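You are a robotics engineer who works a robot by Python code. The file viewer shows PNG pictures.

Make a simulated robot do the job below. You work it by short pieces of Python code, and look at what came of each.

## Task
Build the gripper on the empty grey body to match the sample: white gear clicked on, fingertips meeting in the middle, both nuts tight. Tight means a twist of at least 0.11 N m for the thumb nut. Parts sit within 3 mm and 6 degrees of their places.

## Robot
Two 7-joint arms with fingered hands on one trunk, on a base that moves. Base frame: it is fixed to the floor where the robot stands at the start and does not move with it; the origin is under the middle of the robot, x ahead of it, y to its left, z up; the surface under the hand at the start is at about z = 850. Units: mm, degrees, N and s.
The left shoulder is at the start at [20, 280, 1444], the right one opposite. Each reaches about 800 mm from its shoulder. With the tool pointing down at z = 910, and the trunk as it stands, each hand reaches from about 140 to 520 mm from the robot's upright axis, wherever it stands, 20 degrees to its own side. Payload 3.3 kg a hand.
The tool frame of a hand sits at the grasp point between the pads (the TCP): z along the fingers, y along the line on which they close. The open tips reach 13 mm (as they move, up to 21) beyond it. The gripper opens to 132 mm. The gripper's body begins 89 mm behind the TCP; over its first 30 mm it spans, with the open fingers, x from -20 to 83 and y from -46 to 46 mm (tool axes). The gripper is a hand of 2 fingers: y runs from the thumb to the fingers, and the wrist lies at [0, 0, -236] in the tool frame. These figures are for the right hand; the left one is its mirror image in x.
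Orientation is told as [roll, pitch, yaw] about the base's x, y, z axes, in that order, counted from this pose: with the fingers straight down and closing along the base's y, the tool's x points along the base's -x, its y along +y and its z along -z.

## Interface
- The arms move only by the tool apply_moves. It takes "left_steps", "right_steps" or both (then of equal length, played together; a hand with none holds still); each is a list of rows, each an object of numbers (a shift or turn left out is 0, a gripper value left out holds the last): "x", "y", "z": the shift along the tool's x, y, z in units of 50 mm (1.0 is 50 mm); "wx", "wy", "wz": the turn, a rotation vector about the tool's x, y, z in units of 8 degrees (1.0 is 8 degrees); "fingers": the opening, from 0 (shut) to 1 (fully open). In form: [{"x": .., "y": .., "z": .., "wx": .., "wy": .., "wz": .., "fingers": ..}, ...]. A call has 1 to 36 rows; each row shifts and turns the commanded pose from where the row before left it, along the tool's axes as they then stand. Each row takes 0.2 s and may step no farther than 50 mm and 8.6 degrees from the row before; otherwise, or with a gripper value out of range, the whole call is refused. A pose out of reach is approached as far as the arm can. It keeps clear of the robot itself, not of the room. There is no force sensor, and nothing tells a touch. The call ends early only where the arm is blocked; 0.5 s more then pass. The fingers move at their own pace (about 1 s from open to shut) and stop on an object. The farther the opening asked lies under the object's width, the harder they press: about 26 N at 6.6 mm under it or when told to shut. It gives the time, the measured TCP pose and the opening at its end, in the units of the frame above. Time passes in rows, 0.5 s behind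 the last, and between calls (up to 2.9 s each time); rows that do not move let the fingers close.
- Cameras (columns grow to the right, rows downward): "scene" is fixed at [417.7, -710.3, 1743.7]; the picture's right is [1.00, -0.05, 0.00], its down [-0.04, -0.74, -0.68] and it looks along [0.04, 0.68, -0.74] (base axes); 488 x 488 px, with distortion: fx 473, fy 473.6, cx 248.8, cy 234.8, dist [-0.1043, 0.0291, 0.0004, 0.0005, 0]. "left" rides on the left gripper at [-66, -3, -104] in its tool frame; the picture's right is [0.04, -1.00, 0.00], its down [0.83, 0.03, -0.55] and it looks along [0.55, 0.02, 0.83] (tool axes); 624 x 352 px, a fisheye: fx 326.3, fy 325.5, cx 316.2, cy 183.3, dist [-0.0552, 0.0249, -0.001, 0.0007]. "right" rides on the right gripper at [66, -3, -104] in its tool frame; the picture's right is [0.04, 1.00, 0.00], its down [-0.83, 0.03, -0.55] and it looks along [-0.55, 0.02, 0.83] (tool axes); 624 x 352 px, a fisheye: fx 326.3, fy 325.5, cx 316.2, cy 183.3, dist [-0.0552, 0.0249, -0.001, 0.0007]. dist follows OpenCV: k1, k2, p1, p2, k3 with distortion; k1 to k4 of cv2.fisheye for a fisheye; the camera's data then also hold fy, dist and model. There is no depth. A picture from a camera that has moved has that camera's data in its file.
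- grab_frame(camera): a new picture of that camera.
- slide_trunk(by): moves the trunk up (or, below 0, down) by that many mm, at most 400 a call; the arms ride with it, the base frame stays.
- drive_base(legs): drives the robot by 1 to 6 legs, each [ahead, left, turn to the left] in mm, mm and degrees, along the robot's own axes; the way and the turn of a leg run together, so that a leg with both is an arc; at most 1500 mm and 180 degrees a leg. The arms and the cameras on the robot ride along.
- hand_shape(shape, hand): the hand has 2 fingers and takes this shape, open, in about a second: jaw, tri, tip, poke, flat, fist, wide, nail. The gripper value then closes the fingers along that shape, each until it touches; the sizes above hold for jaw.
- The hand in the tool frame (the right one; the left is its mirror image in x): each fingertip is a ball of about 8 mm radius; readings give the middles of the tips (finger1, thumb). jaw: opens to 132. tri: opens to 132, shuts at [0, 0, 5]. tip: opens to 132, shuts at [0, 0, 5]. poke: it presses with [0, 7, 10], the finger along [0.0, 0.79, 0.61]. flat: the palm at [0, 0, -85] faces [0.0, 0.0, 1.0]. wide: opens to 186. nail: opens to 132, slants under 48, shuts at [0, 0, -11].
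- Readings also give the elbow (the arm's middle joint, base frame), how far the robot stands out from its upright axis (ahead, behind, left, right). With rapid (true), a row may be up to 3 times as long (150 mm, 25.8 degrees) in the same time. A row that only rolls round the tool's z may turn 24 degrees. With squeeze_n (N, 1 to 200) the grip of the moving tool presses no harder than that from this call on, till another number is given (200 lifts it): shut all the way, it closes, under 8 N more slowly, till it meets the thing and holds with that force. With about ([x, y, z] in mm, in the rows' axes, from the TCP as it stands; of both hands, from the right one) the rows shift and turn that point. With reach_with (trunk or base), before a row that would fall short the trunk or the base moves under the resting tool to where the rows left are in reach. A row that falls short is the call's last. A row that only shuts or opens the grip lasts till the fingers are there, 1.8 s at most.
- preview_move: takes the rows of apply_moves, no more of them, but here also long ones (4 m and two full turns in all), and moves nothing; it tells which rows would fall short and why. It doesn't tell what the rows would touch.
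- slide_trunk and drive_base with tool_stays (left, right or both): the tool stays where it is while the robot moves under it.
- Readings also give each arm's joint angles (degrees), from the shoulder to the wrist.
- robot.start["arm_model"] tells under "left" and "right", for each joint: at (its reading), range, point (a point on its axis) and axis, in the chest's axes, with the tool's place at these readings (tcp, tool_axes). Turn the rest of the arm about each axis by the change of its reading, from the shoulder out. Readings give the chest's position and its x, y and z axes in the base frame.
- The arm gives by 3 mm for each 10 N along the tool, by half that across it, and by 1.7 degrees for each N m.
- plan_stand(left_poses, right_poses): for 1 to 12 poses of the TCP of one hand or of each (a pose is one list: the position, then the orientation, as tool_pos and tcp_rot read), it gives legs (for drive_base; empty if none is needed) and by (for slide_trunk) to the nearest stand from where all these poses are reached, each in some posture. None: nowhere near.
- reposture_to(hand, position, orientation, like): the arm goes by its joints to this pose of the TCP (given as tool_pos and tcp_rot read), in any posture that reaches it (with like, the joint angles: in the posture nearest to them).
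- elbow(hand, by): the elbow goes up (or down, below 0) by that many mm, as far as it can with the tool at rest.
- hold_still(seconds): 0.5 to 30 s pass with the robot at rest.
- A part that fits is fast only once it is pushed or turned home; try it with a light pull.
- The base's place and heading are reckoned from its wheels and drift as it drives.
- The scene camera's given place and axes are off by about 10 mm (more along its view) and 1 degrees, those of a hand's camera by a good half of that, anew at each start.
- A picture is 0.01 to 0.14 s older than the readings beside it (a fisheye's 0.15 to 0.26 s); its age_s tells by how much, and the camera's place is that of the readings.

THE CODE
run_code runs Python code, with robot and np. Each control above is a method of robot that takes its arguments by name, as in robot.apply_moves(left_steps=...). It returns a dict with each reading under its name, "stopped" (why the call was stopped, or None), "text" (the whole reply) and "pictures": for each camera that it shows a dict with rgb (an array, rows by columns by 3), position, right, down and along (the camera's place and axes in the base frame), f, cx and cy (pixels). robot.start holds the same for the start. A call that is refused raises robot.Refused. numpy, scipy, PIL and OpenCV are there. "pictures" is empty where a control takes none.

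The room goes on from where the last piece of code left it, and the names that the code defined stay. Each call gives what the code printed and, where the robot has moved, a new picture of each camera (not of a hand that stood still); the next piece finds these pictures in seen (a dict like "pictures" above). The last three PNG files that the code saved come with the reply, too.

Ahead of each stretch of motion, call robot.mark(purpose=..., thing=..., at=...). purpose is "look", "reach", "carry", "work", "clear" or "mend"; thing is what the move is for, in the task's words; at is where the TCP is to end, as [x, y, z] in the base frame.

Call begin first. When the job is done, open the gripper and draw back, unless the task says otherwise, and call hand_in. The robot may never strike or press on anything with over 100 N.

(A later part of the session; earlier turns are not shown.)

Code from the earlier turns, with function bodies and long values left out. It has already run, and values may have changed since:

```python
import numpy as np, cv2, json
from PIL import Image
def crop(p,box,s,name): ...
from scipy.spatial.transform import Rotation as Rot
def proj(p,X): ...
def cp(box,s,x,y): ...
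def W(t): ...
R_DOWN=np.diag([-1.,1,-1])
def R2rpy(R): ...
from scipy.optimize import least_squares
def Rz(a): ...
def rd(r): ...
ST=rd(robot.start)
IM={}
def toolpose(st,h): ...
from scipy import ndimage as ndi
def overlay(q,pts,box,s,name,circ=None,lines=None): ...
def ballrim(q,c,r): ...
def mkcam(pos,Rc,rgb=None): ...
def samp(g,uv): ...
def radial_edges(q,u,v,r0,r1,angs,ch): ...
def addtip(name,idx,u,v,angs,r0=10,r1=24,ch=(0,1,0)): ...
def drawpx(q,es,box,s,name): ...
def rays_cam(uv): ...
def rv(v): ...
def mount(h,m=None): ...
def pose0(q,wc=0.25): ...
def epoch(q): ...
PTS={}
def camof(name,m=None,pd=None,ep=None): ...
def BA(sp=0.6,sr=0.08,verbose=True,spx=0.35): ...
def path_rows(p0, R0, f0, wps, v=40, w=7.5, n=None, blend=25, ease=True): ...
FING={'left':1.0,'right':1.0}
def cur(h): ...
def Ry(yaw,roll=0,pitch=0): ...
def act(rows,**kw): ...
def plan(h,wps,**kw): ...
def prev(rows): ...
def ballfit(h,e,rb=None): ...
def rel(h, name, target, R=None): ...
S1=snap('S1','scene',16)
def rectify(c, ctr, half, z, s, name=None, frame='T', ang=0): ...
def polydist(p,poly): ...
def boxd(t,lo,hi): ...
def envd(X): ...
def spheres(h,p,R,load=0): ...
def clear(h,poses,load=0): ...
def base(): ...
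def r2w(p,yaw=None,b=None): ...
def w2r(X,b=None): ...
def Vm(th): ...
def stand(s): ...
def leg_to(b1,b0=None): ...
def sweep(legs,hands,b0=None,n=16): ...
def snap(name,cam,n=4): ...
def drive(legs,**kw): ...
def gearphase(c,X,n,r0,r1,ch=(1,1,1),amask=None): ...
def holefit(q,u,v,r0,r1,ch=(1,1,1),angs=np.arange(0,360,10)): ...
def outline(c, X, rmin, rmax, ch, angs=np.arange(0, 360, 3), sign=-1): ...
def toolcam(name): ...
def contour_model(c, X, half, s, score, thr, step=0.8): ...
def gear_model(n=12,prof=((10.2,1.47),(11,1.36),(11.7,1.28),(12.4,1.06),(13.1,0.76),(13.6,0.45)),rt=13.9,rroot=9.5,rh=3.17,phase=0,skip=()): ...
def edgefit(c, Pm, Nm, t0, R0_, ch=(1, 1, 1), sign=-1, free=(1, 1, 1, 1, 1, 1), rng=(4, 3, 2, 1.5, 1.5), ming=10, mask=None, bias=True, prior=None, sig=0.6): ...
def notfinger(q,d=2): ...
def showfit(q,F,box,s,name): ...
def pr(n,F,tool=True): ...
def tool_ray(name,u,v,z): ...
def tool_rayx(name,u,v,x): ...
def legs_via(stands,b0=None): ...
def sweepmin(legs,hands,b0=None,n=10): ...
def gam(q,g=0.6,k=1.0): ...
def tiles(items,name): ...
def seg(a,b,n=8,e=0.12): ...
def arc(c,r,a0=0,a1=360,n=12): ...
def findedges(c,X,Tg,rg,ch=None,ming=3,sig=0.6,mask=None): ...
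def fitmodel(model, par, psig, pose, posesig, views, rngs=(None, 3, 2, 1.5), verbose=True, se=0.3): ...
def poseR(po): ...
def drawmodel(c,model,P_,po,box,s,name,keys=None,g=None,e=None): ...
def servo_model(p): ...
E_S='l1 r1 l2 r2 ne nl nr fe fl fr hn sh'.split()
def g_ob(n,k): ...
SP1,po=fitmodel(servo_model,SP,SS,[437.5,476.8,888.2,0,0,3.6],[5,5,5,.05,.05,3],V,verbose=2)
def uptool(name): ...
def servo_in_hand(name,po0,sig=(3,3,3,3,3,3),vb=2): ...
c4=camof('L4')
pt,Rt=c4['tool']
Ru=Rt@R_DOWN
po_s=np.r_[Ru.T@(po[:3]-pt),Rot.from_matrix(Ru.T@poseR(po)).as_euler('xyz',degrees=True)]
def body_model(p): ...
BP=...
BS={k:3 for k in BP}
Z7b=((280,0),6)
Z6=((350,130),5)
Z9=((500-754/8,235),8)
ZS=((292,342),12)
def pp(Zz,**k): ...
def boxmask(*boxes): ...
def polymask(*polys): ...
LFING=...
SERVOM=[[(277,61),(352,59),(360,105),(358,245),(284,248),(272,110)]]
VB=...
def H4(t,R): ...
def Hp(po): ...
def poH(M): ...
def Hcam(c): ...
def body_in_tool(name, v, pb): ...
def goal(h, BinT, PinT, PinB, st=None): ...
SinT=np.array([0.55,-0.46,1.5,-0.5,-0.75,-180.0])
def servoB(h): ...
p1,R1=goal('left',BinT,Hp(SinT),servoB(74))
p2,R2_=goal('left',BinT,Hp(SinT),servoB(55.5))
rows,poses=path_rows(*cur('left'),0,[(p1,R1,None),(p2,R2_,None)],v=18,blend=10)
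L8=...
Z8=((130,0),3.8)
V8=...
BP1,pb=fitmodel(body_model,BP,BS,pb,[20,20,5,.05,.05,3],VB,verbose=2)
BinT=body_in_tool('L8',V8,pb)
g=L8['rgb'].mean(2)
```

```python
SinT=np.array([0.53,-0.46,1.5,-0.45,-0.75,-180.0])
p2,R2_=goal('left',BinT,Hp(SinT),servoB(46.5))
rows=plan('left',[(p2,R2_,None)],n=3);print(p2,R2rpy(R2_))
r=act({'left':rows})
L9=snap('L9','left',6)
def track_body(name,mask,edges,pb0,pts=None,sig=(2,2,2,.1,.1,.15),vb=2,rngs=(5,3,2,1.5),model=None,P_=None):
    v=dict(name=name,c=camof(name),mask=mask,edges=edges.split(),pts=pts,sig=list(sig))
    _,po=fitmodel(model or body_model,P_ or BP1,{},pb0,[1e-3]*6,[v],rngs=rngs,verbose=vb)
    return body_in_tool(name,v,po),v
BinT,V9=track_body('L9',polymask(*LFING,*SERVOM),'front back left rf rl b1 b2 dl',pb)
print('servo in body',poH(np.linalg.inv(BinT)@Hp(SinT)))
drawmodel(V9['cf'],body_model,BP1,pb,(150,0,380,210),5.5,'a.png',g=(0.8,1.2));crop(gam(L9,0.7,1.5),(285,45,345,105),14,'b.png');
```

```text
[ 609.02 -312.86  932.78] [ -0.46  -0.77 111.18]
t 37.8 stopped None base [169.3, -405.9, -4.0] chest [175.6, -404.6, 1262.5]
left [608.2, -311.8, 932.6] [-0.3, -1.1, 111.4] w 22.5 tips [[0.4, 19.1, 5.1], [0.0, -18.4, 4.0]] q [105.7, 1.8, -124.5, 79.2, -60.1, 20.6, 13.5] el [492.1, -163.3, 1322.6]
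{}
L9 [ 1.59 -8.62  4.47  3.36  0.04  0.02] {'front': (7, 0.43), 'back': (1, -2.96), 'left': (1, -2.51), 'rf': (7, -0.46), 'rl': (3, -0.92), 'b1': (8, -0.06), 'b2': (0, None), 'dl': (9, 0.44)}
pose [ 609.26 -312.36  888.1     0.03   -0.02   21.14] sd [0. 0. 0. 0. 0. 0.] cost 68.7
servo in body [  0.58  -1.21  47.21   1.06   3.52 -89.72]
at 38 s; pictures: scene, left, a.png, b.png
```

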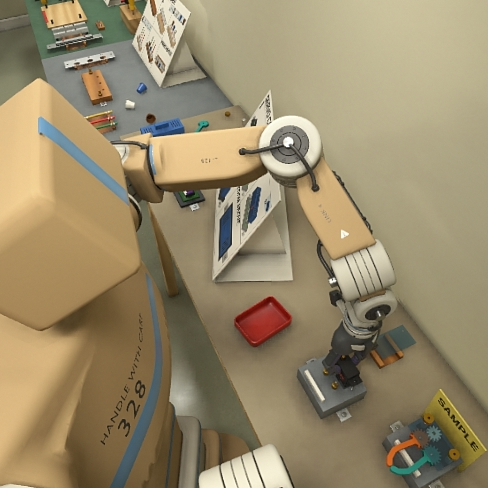

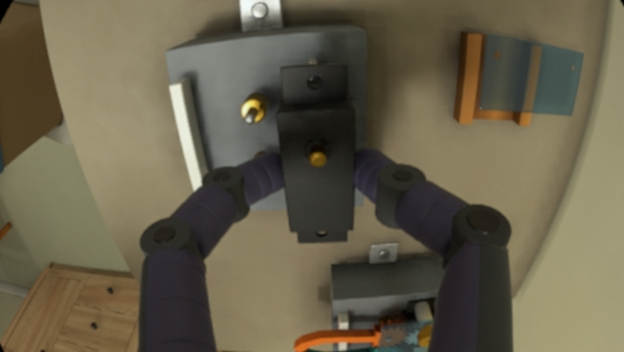

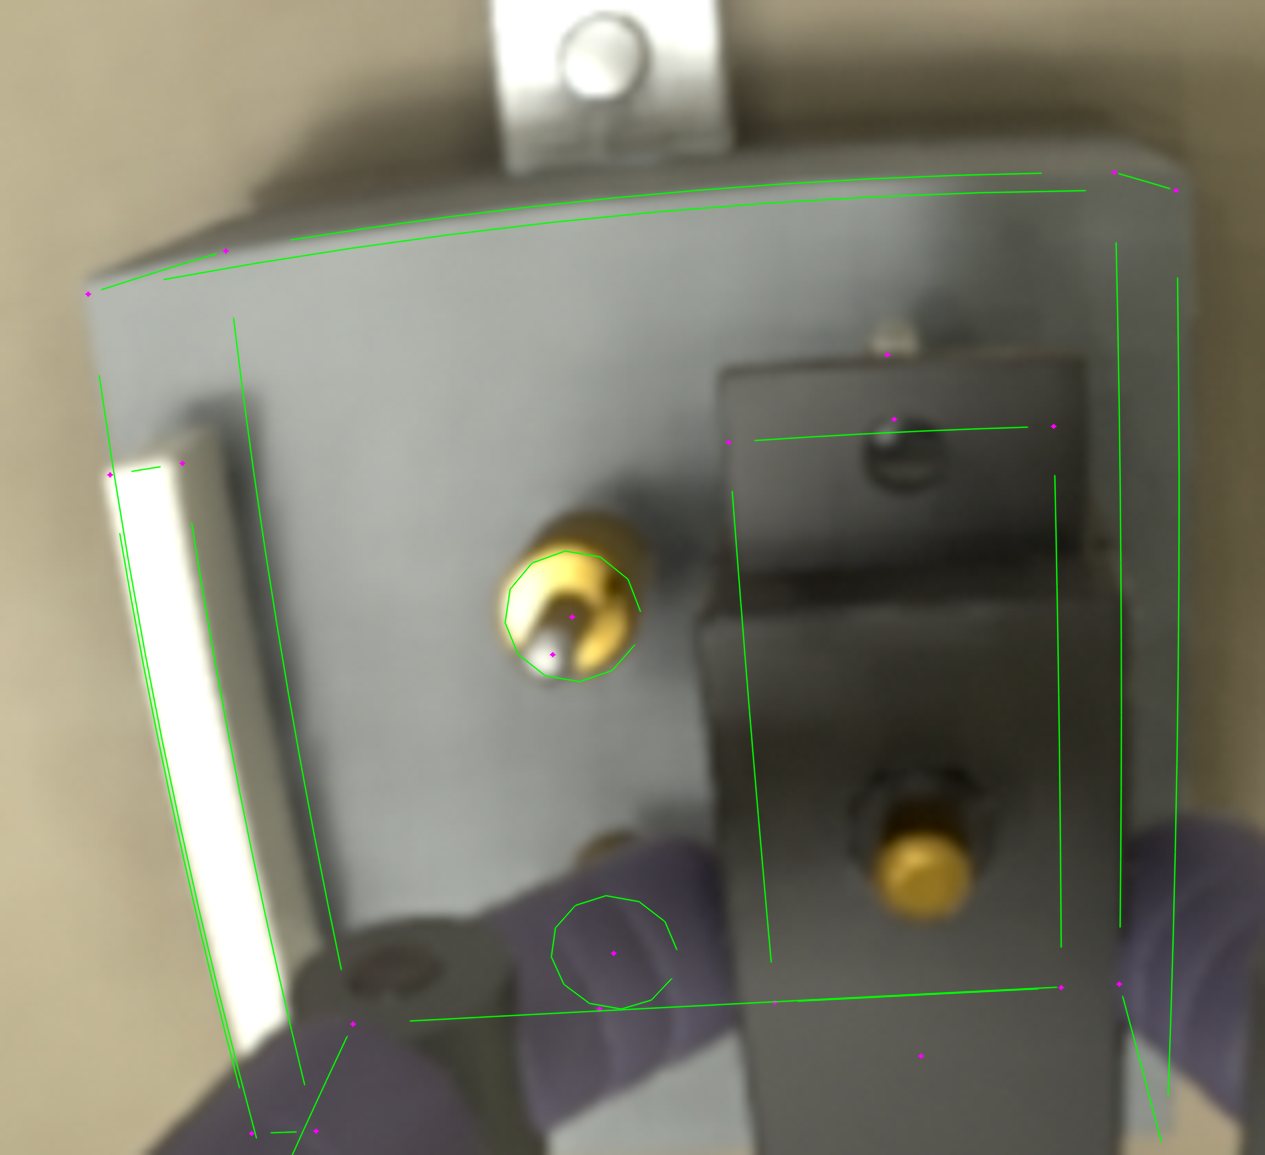

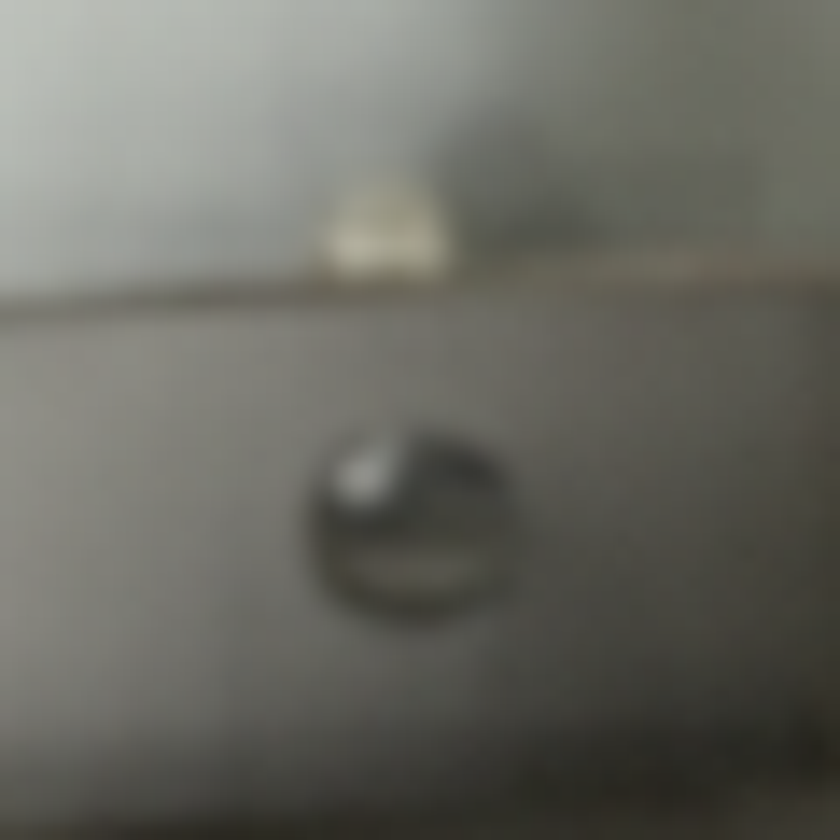

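```python
import inspect
def rob(r,k=1.5): return np.sign(r)*np.sqrt(2*k*k*(np.sqrt(1+(r/k)**2)-1))
def fitmodel(model,par,psig,pose,posesig,views,rngs=(None,3,2,1.5),verbose=True,se=0.3):
    keys=[k for k in par if psig.get(k,0)>0];p0=np.array([par[k] for k in keys]);ps=np.array([psig[k] for k in keys])
    pose0_=np.array(pose,float);posesig=np.array(posesig,float);nv=len(views)
    x=np.r_[p0,pose0_,np.concatenate([v.get('d',np.zeros(6)) for v in views])]
    def unp(x):
        P_=dict(par);P_.update(zip(keys,x[:len(keys)]));po=x[len(keys):len(keys)+6];return P_,po,x[len(keys)+6:].reshape(nv,6)
    def cam(v,d):
        c=dict(v['c']);Rc=rv(d[3:])@np.stack([c['right'],c['down'],c['along']],1);c.update(position=c['position']+d[:3],right=Rc[:,0],down=Rc[:,1],along=Rc[:,2]);return c
    for v in views:
        if '_g' not in v['c']: v['c']['_g']=[ndi.gaussian_filter(np.asarray(v['c']['rgb'],float)[...,k],0.6) for k in range(3)]
    for rg in rngs:
        P_,po,ds=unp(x);pts,cur_=model(P_);R=poseR(po);ED=[]
        for v,d in zip(views,ds):
            if rg is None or not v.get('edges'): ED.append(None);continue
            X=np.vstack([cur_[k][0] for k in v['edges']])@R.T+po[:3];Tg=np.vstack([cur_[k][1] for k in v['edges']])@R.T
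            ED.append(findedges(cam(v,d),X,Tg,rg,mask=v.get('mask'),ming=v.get('ming',3),ch=v.get('ch')))
        def f(x,det=False):
            P_,po,ds=unp(x);pts,cur_=model(P_);R=poseR(po);res=[];D=[]
            for v,d,E in zip(views,ds,ED):
                c=cam(v,d);dd={}
                if v.get('pts'):
                    r_=proj(c,np.array([pts[k] for k in v['pts']])@R.T+po[:3])-np.array(list(v['pts'].values()));res.append(rob(r_.ravel()/v.get('sp',0.5)));dd.update(zip(['.'+k for k in v['pts']],np.round(r_,1).tolist()))
                if E is not None:
                    e,nu,ok=E;r_=((proj(c,np.vstack([cur_[k][0] for k in v['edges']])@R.T+po[:3])-e)*nu).sum(1);res.append(rob(r_[ok]/se)/1.5)
                    if det:
                        o=0
                        for k in v['edges']:
                            n=len(cur_[k][0]);m=ok[o:o+n];dd[k]=(int(m.sum()),round(float(np.median(r_[o:o+n][m])),2) if m.any() else None);o+=n
                        v['e']=e[ok]
                res.append(d/np.array(v.get('sig',[1,1,1,.1,.1,.1])));D.append(dd)
                if det: v['d']=d;v['cf']=c
            res.append((x[:len(keys)]-p0)/ps);res.append((po-pose0_)/posesig)
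            return D if det else np.concatenate(res)
        so=least_squares(f,x,x_scale='jac',max_nfev=25);x=so.x
    P_,po,ds=unp(x);D=f(x,True);sd=np.sqrt(np.diag(np.linalg.pinv(so.jac.T@so.jac)))
    if verbose:
        if keys: print({k:(round(float(P_[k]),2),round(float(s),2)) for k,s in zip(keys,sd)})
        if verbose>1:
            for v,dd in zip(views,D): print(v.get('name'),v['d'],dd)
        print('pose',po,'sd',sd[len(keys):len(keys)+6],'cost %.1f'%so.cost)
    return P_,po
Z9b=((150,0),5.5)
V9=dict(name='L9',c=camof('L9'),mask=polymask(*LFING,*SERVOM),edges='front back left right rf rl b1'.split(),ming=2,pts=pp(Z9b,cfl=(85,282),cbl=(1193,168),p1=(545,655),rfl=(104,470),rbl=(170,457),s1b=(895,342)))
V8['pts']['s1b']=(309.6,54.6);V8['ming']=2
for v in VB[:2]+[V8]: v['sig']=[1.2,1.2,1.2,.12,.12,.12]
VB.append(V9);V9['sig']=[1.2,1.2,1.2,.12,.12,.12]
BP1,pb=fitmodel(body_model,BP,BS,pb,[20,20,5,.15,.15,3],VB,verbose=2)
for nm,v in(('L8',V8),('L9',V9)):
    BinT=body_in_tool(nm,v,pb);M=np.linalg.inv(BinT)@Hp(SinT);print(nm,'servo in body',poH(M),'holes',(M@[-35.4,0,-11,1])[:3],(M@[35.4,0,-11,1])[:3],'bottom',(M@[0,0,-40,1])[:3])
drawmodel(V9['cf'],body_model,BP1,pb,(150,0,380,210),5.5,'a.png',g=(0.8,1.2));
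```

```text
{'xf': (-72.85, 0.31), 'xb': (25.51, 0.15), 'w': (49.64, 0.21), 'H': (37.82, 0.38), 'px': (14.31, 0.09), 'py': (28.26, 0.15), 'sy': (35.34, 0.18), 'hs': (32.54, 0.43), 'bx': (-28.01, 0.16), 'by': (16.14, 0.1), 'rb': (5.63, 0.06), 'hb': (11.03, 0.27), 'hp': (21.69, 0.36), 'r0': (-67.76, 0.3), 'r1': (-60.8, 0.28), 'rw': (33.77, 0.18), 'rh': (11.59, 0.26)}
L7 [-2.42  1.38  0.41 -0.02  0.04  0.11] {'.pfl': [-0.2, -0.1], '.pbl': [0.2, -0.3], '.pbr': [0.1, -0.1], '.pfr': [-0.3, 0.1], '.cbr': [-0.2, 0.6], '.s1': [-0.4, 0.1], '.s2': [1.4, -0.2], '.s2b': [1.0, 0.3], '.p1': [-0.1, -0.0], '.b1': [-0.4, -0.2], '.p2': [-0.0, -0.2], '.b2': [-0.5, 0.2], '.rfl': [0.7, -0.3], '.rbl': [-0.4, 0.1], 'front': (3, -0.44), 'back': (7, -0.05), 'right': (2, -0.22), 'pf': (10, 0.05), 'pb': (10, 0.02), 'pl': (5, 0.11), 'pr': (6, 0.3), 'rf': (3, 0.69), 'rb': (3, 0.11), 'rl': (3, 0.23), 'b1': (12, 0.63), 'b2': (5, 0.68)}
L6 [ 1.06  0.03 -1.09  0.04 -0.02 -0.06] {'.cbl': [0.4, -0.2], '.dbl': [0.3, 0.1], '.cfr': [-0.3, 0.9], '.rfr': [0.0, -0.8], '.rbr': [0.1, -0.7], '.p2': [0.3, 0.2], 'left': (1, 0.5), 'dl': (3, -1.09), 'vbl': (4, 0.03), 'right': (6, 0.28), 'vfr': (3, 0.17), 'rf': (5, 0.18), 'rb': (4, -0.15)}
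R9 [ 0.66  0.33 -0.21 -0.04  0.   -0.09] {'.cfl': [0.5, 0.1], '.dfl': [0.3, 0.4], '.s1': [-0.1, -0.0], '.rfl': [-0.4, -0.4], '.b1': [0.5, -0.3], 'front': (6, 0.07), 'df': (3, 0.71), 'vfl': (4, -0.23), 'left': (9, -0.22)}
S1 [-8.94 -8.53  9.93 -0.05  0.64 -0.57] {'.cfl': [-0.4, -0.6], '.cbl': [-0.0, -0.2], '.cbr': [0.3, -0.4], '.cfr': [-0.1, -0.2], '.dfr': [-0.1, 0.5], '.pfl': [-0.2, 0.1], '.pbl': [0.3, 0.3], '.pfr': [-0.7, 0.2], '.s1': [0.1, -0.2], '.s2': [-0.1, -0.1], '.s2b': [0.6, -0.3], '.p1': [-0.0, 0.2], '.p2': [0.0, -0.0], '.b1': [0.1, -0.3], '.b2': [0.2, 0.1], '.rfl': [0.1, 0.0], '.rbl': [-0.1, 0.3], '.rfr': [-0.1, -0.3], '.rbr': [-0.0, 0.0], 'front': (10, -0.1), 'back': (10, -0.01), 'left': (9, 0.07), 'right': (10, -0.1), 'df': (10, 0.11), 'dr': (10, 0.17), 'pf': (10, 0.06), 'pb': (9, -0.09), 'pl': (6, -0.13), 'pr': (6, -0.1)}
L8 [-0.39 -0.72  0.99  0.01  0.06  0.01] {'.cfl': [-2.2, -1.0], '.cbl': [0.1, 0.3], '.p1': [0.6, 0.1], '.rfl': [-0.8, -0.2], '.rbl': [0.1, 0.3], '.s1b': [-0.5, -0.0], 'front': (8, 0.26), 'back': (2, -0.24), 'left': (9, 0.0), 'right': (0, None), 'rf': (9, -0.02), 'rl': (3, -0.01), 'b1': (10, -0.37), 'b2': (2, -0.02)}
L9 [ 0.84 -1.15 -0.11  0.01 -0.03 -0.01] {'.cfl': [-1.4, -0.2], '.cbl': [-0.3, 1.2], '.p1': [0.3, 0.3], '.rfl': [-0.2, -0.1], '.rbl': [0.7, 0.2], '.s1b': [-0.4, -0.1], 'front': (8, 0.65), 'back': (3, 0.16), 'left': (10, -0.05), 'right': (0, None), 'rf': (8, -0.18), 'rl': (3, 0.2), 'b1': (10, -0.41)}
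pose [ 608.51 -311.78  889.14   -0.     -0.02   21.19] sd [0.69 0.64 0.88 0.12 0.12 0.09] cost 166.8
L8 servo in body [  1.57  -1.52  57.17   0.19  -0.4  -90.4 ] holes [ 1.85 33.81 45.93] [  1.35 -36.99  46.42] bottom [ 1.69 -1.79 17.17]
L9 servo in body [  0.89  -0.74  45.01  -0.11   0.41 -89.83] holes [ 0.77 34.73 34.26] [  0.97 -36.06  33.76] bottom [ 0.82 -0.46  5.01]
at 38 s; pictures: a.png
```

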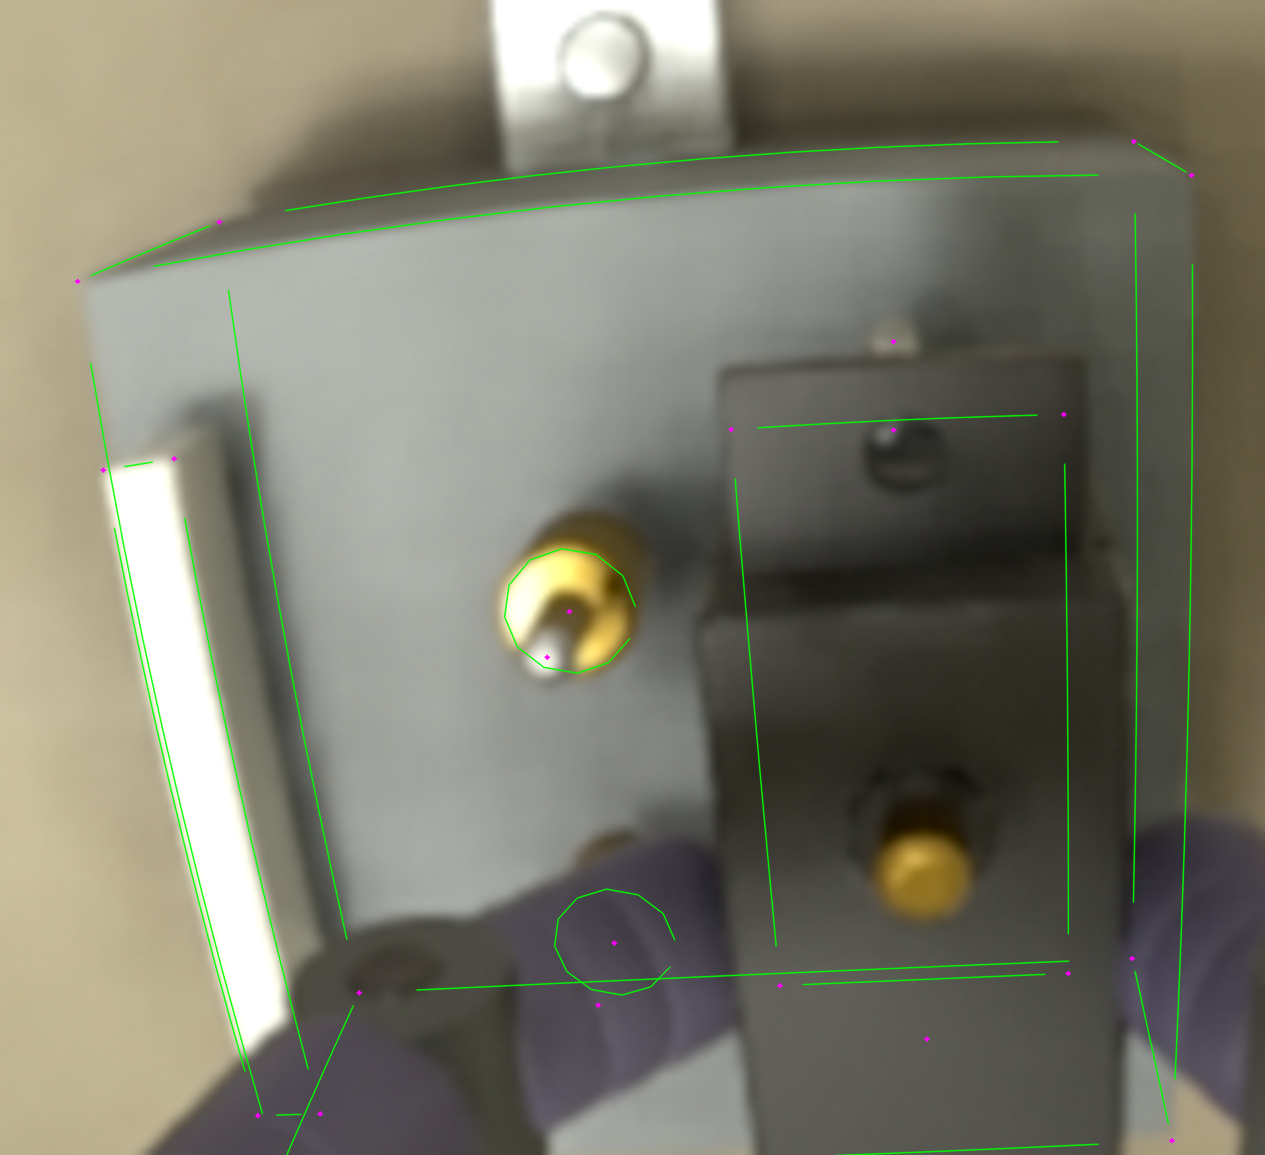

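```python
def brows(h,Rb,ds,rot=None,fingers=None):
    # rows for shifts ds given in the body's axes (Rb in the frame of the readings)
    p,R=cur(h);rows=[]
    for i,d in enumerate(ds):
        t=R.T@Rb@np.array(d[:3],float)/50;row=dict(x=float(t[0]),y=float(t[1]),z=float(t[2]))
        if len(d)>3:
            a=R.T@Rb@np.array(d[3:6],float)/8;row.update(wx=float(a[0]),wy=float(a[1]),wz=float(a[2]));R=R@rv(a*8)
        rows.append(row)
    return rows
Rb=poseR(pb)
r=act({'left':brows('left',Rb,[(-1.1,0.65,0),(0,0,-0.5),(0,0,-2.5),(0,0,-3),(0,0,-3)])})
L10=snap('L10','left',6)
s10,v=servo_in_hand('L10',SinT,vb=1)
crop(gam(L10,0.8,1.2),(130,0,490,260),3.8,'a.png');crop(gam(L10,0.7,1.5),(285,45,345,105),14,'b.png');
```

```text
t 39.1 stopped None base [169.3, -405.9, -4.0] chest [175.4, -404.5, 1262.5]
left [609.3, -312.5, 922.9] [-0.3, -1.1, 111.3] w 22.2 tips [[0.4, 19.1, 5.1], [0.0, -18.4, 4.0]] q [104.3, 1.4, -125.0, 78.3, -59.5, 19.8, 13.3] el [494.3, -160.6, 1313.6]
pose [   0.32   -0.4     1.3    -1.36   -1.17 -180.08] sd [0.08 0.03 0.17 0.36 0.17 0.07] cost 27.6
at 39 s; pictures: scene, left, a.png, b.png
```

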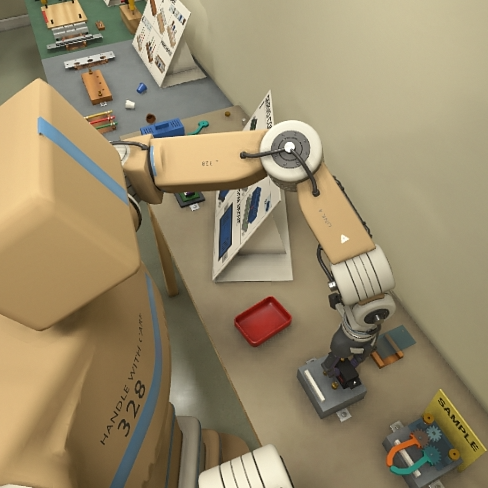

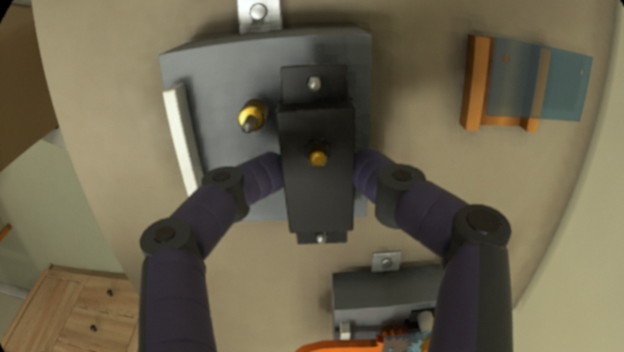

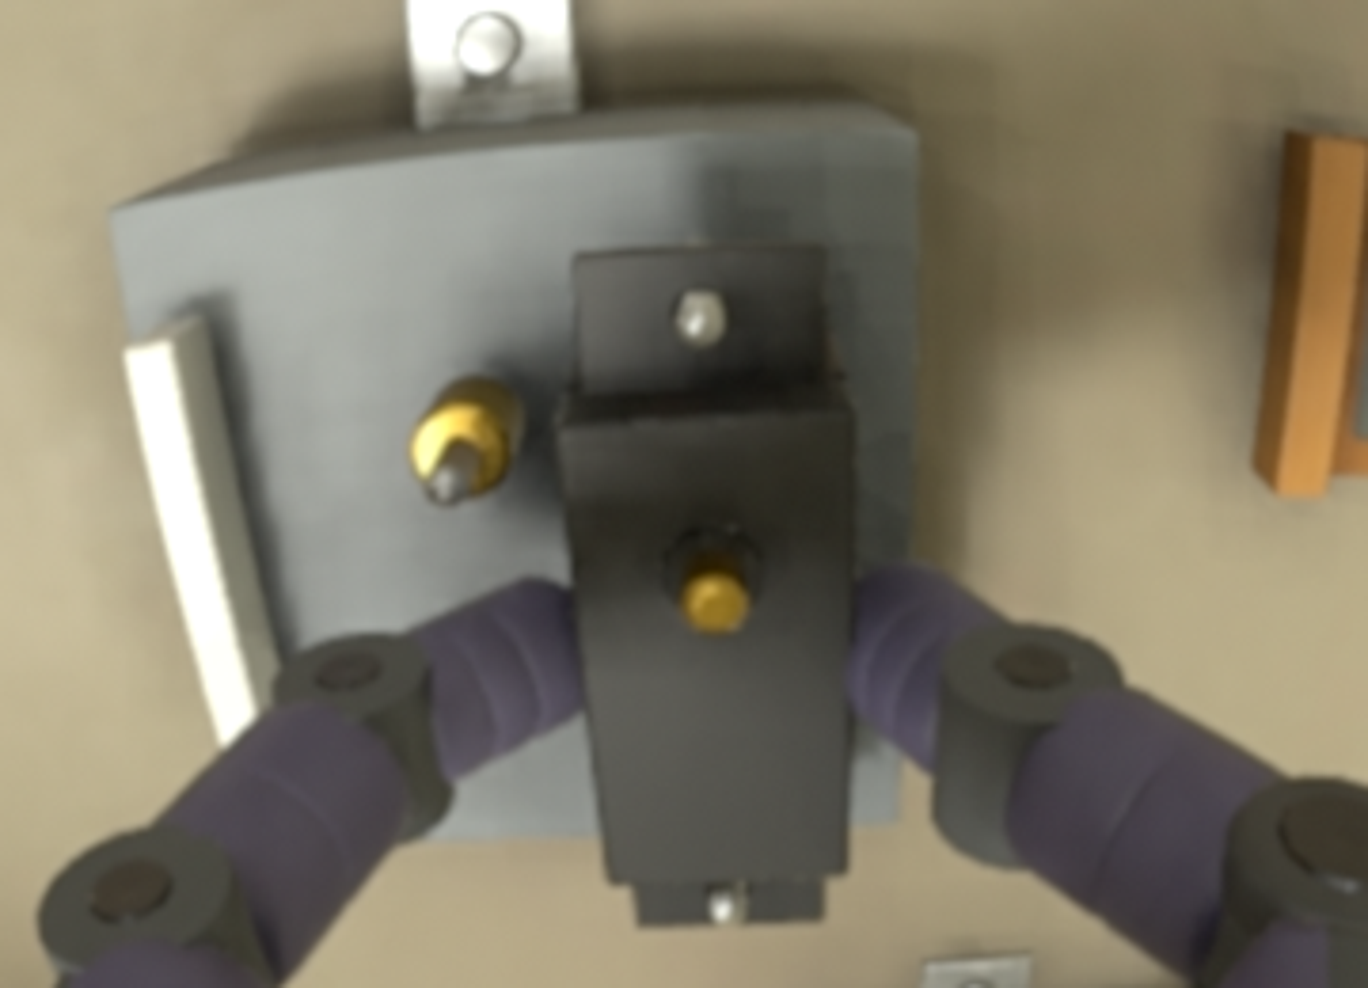

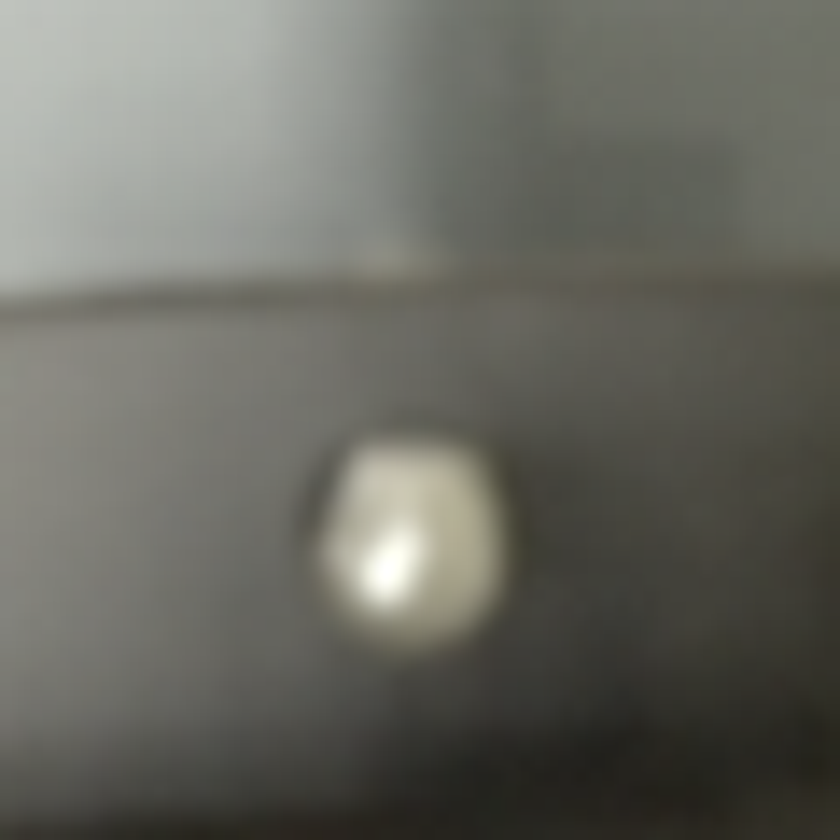

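```python
r=act({'left':brows('left',Rb,[(0,0,-3),(0,0,-5),(0,0,-5),(0,0,-4),(0,0,-1.5)])})
L11=snap('L11','left',4)
crop(gam(L11,0.8,1.2),(110,0,490,280),3.6,'a.png');s11,v=servo_in_hand('L11',SinT,vb=1)
```

```text
t 40.4 stopped None base [169.3, -405.9, -4.0] chest [175.6, -404.5, 1262.5]
left [607.7, -312.1, 904.4] [-0.4, -1.0, 111.3] w 22.2 tips [[0.4, 19.1, 5.1], [0.0, -18.4, 4.0]] q [101.9, 1.0, -125.8, 77.3, -58.3, 18.0, 13.1] el [498.7, -163.2, 1302.6]
pose [  -0.01   -0.43    1.07   -0.49   -0.07 -180.14] sd [0.1  0.04 0.19 0.32 0.17 0.07] cost 28.9
at 40 s; pictures: scene, left, a.png
```

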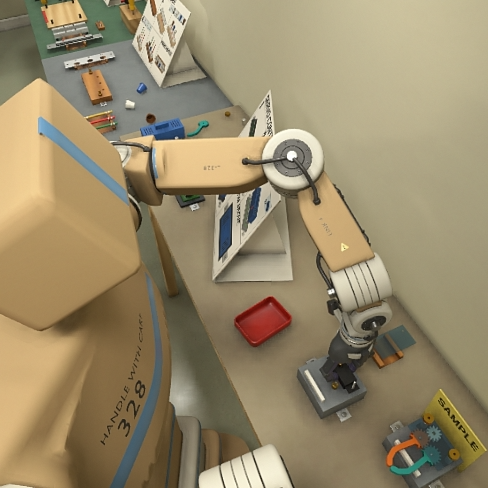

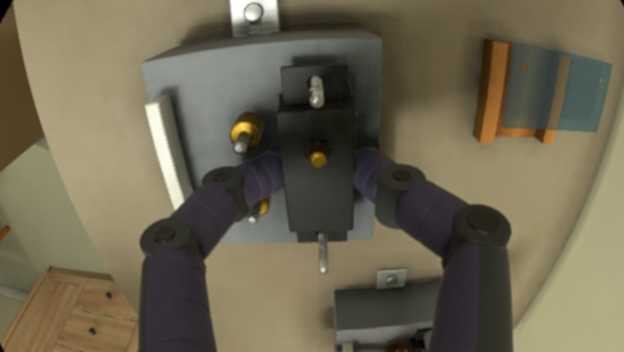

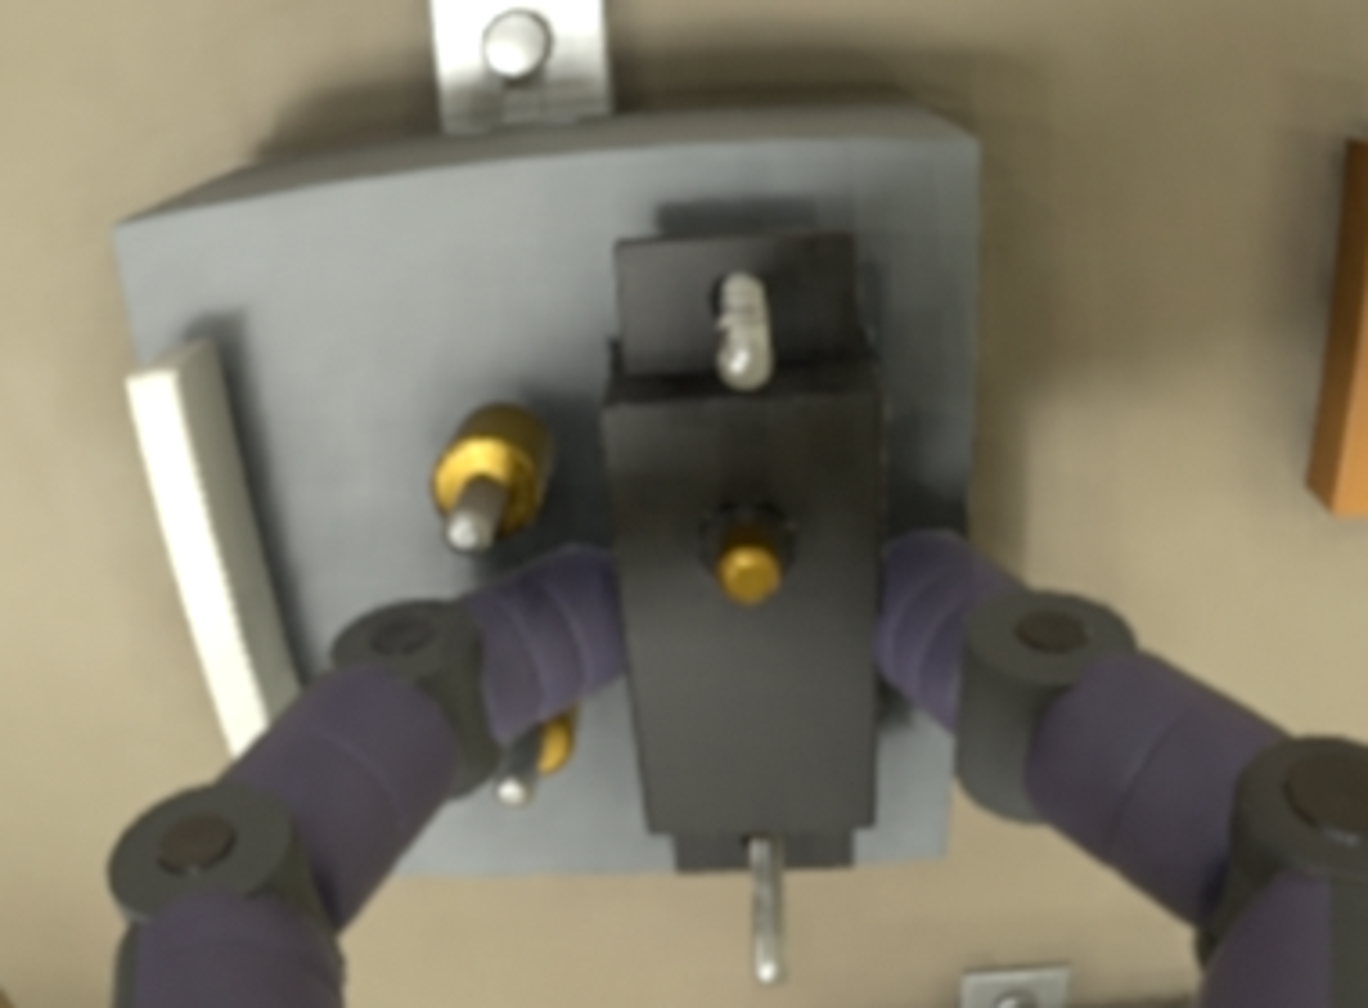

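```python
pcL,RcL=r2w((258,175,1000),105)
robot.mark(purpose='clear',thing='servo',at=[float(x) for x in pcL])
p,R=cur('left')
FING['left']=38/132
rows=[{'fingers':38/132},{}]+path_rows(p,R,38/132,[(p+[0,0,50],None,None)],v=18)[0]
r=act({'left':rows})
L12=snap('L12','left',6);crop(gam(L12,0.8,1.2),(130,0,490,260),3.8,'a.png');
```

```text
t 42.8 stopped None base [169.3, -405.9, -4.0] chest [175.4, -404.4, 1262.5]
left [607.6, -310.8, 954.4] [-0.4, -1.0, 111.3] w 38.3 tips [[-0.3, 28.3, 5.2], [-0.6, -28.4, 5.2]] q [108.2, 2.7, -122.5, 80.7, -62.4, 21.8, 13.5] el [493.4, -154.2, 1336.7]
at 43 s; pictures: scene, left, a.png
```

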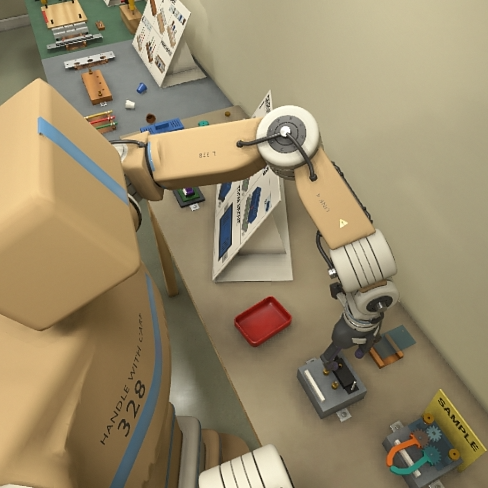

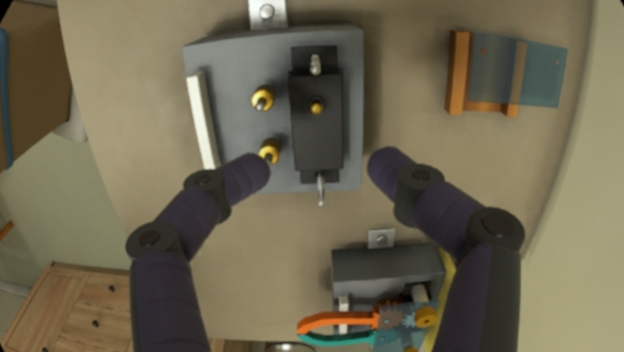

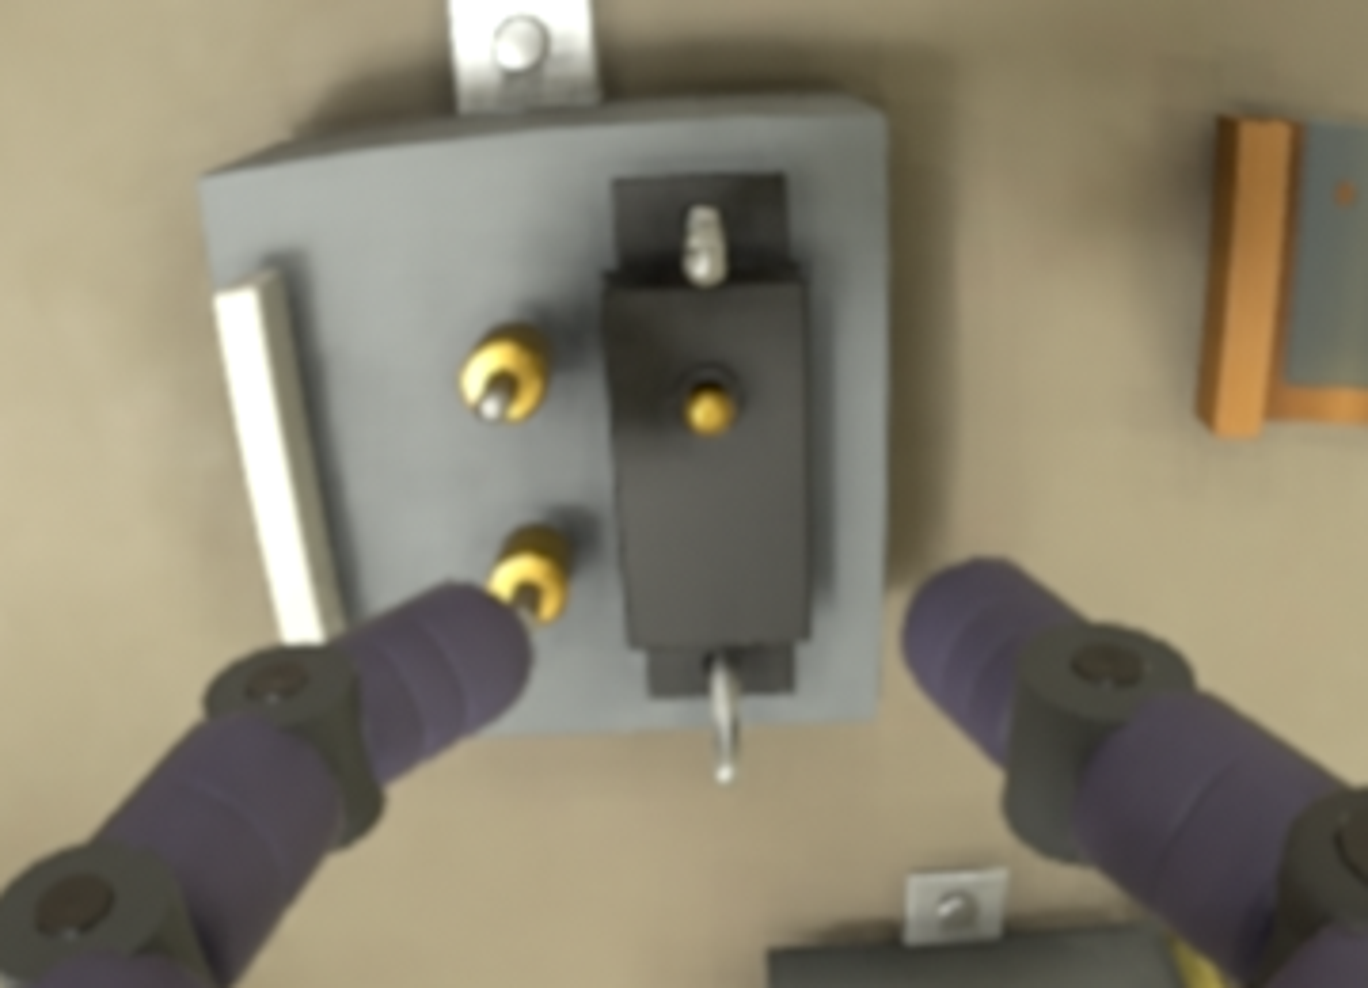

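```python
Z8=((130,0),3.8)
V12=dict(name='L12',c=camof('L12'),mask=polymask([(120,352),(120,225),(185,170),(250,148),(275,165),(270,195),(200,270),(215,352)],[(362,165),(385,142),(430,160),(530,215),(530,352),(440,352)],[(285,42),(348,42),(348,215),(285,215)]),edges='front back left right rf rl b1'.split(),ming=2,sig=[1.2,1.2,1.2,.12,.12,.12],
   pts=pp(Z8,cfl=(199,181),cbl=(887,116),cbr=(878,720),p1=(492,406),rfl=(216,293),rbl=(255,284),s1=(706,265),s2=(725,773)))
VB.append(V12)
BP1,pb=fitmodel(body_model,BP,BS,pb,[20,20,5,.15,.15,3],VB,verbose=1)
for v in VB: print(v['name'],v['d'])
cS=VB[3]['cf']
def rectB(c,pb,ctr,half,z,s,name=None):
    X=pb[:3]+poseR(pb)@np.r_[ctr,z];return rectify(c,X,half,X[2],s,name,frame='W',ang=pb[5])
im=rectB(cS,pb,(30,-190),(85,70),19.5,7,'a.png')
a=rectify(camof('L0'),PTS['orange']+[-35,0,0],(65,50),858,7,frame='W');b=rectify(camof('L0'),PTS['teal']+[-15,-30,0],(65,60),858,7,frame='W')
Image.fromarray(np.hstack([a,b])).save('b.png')
```

```text
{'xf': (-72.85, 0.3), 'xb': (25.62, 0.14), 'w': (49.57, 0.21), 'H': (37.84, 0.38), 'px': (14.32, 0.09), 'py': (28.27, 0.14), 'sy': (35.35, 0.17), 'hs': (32.59, 0.35), 'bx': (-28.17, 0.15), 'by': (16.1, 0.09), 'rb': (5.47, 0.05), 'hb': (11.32, 0.25), 'hp': (21.81, 0.33), 'r0': (-67.8, 0.29), 'r1': (-60.92, 0.27), 'rw': (33.7, 0.17), 'rh': (11.75, 0.25)}
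pose [ 608.55 -311.53  889.18   -0.07   -0.01   21.16] sd [0.61 0.59 0.83 0.11 0.11 0.08] cost 194.4
L7 [-2.5   1.54  0.58  0.    0.02  0.13]
L6 [ 1.08  0.22 -1.01  0.05 -0.03 -0.06]
R9 [ 0.65  0.38 -0.13 -0.03  0.   -0.09]
S1 [-11.15  -6.84  10.32  -0.13   0.53  -0.65]
L8 [-0.33 -0.43  1.34  0.01  0.04 -0.01]
L9 [ 0.9  -0.91  0.24  0.02 -0.05 -0.02]
L12 [-0.04 -0.94 -1.   -0.01  0.05  0.02]
at 43 s; pictures: a.png, b.png
```

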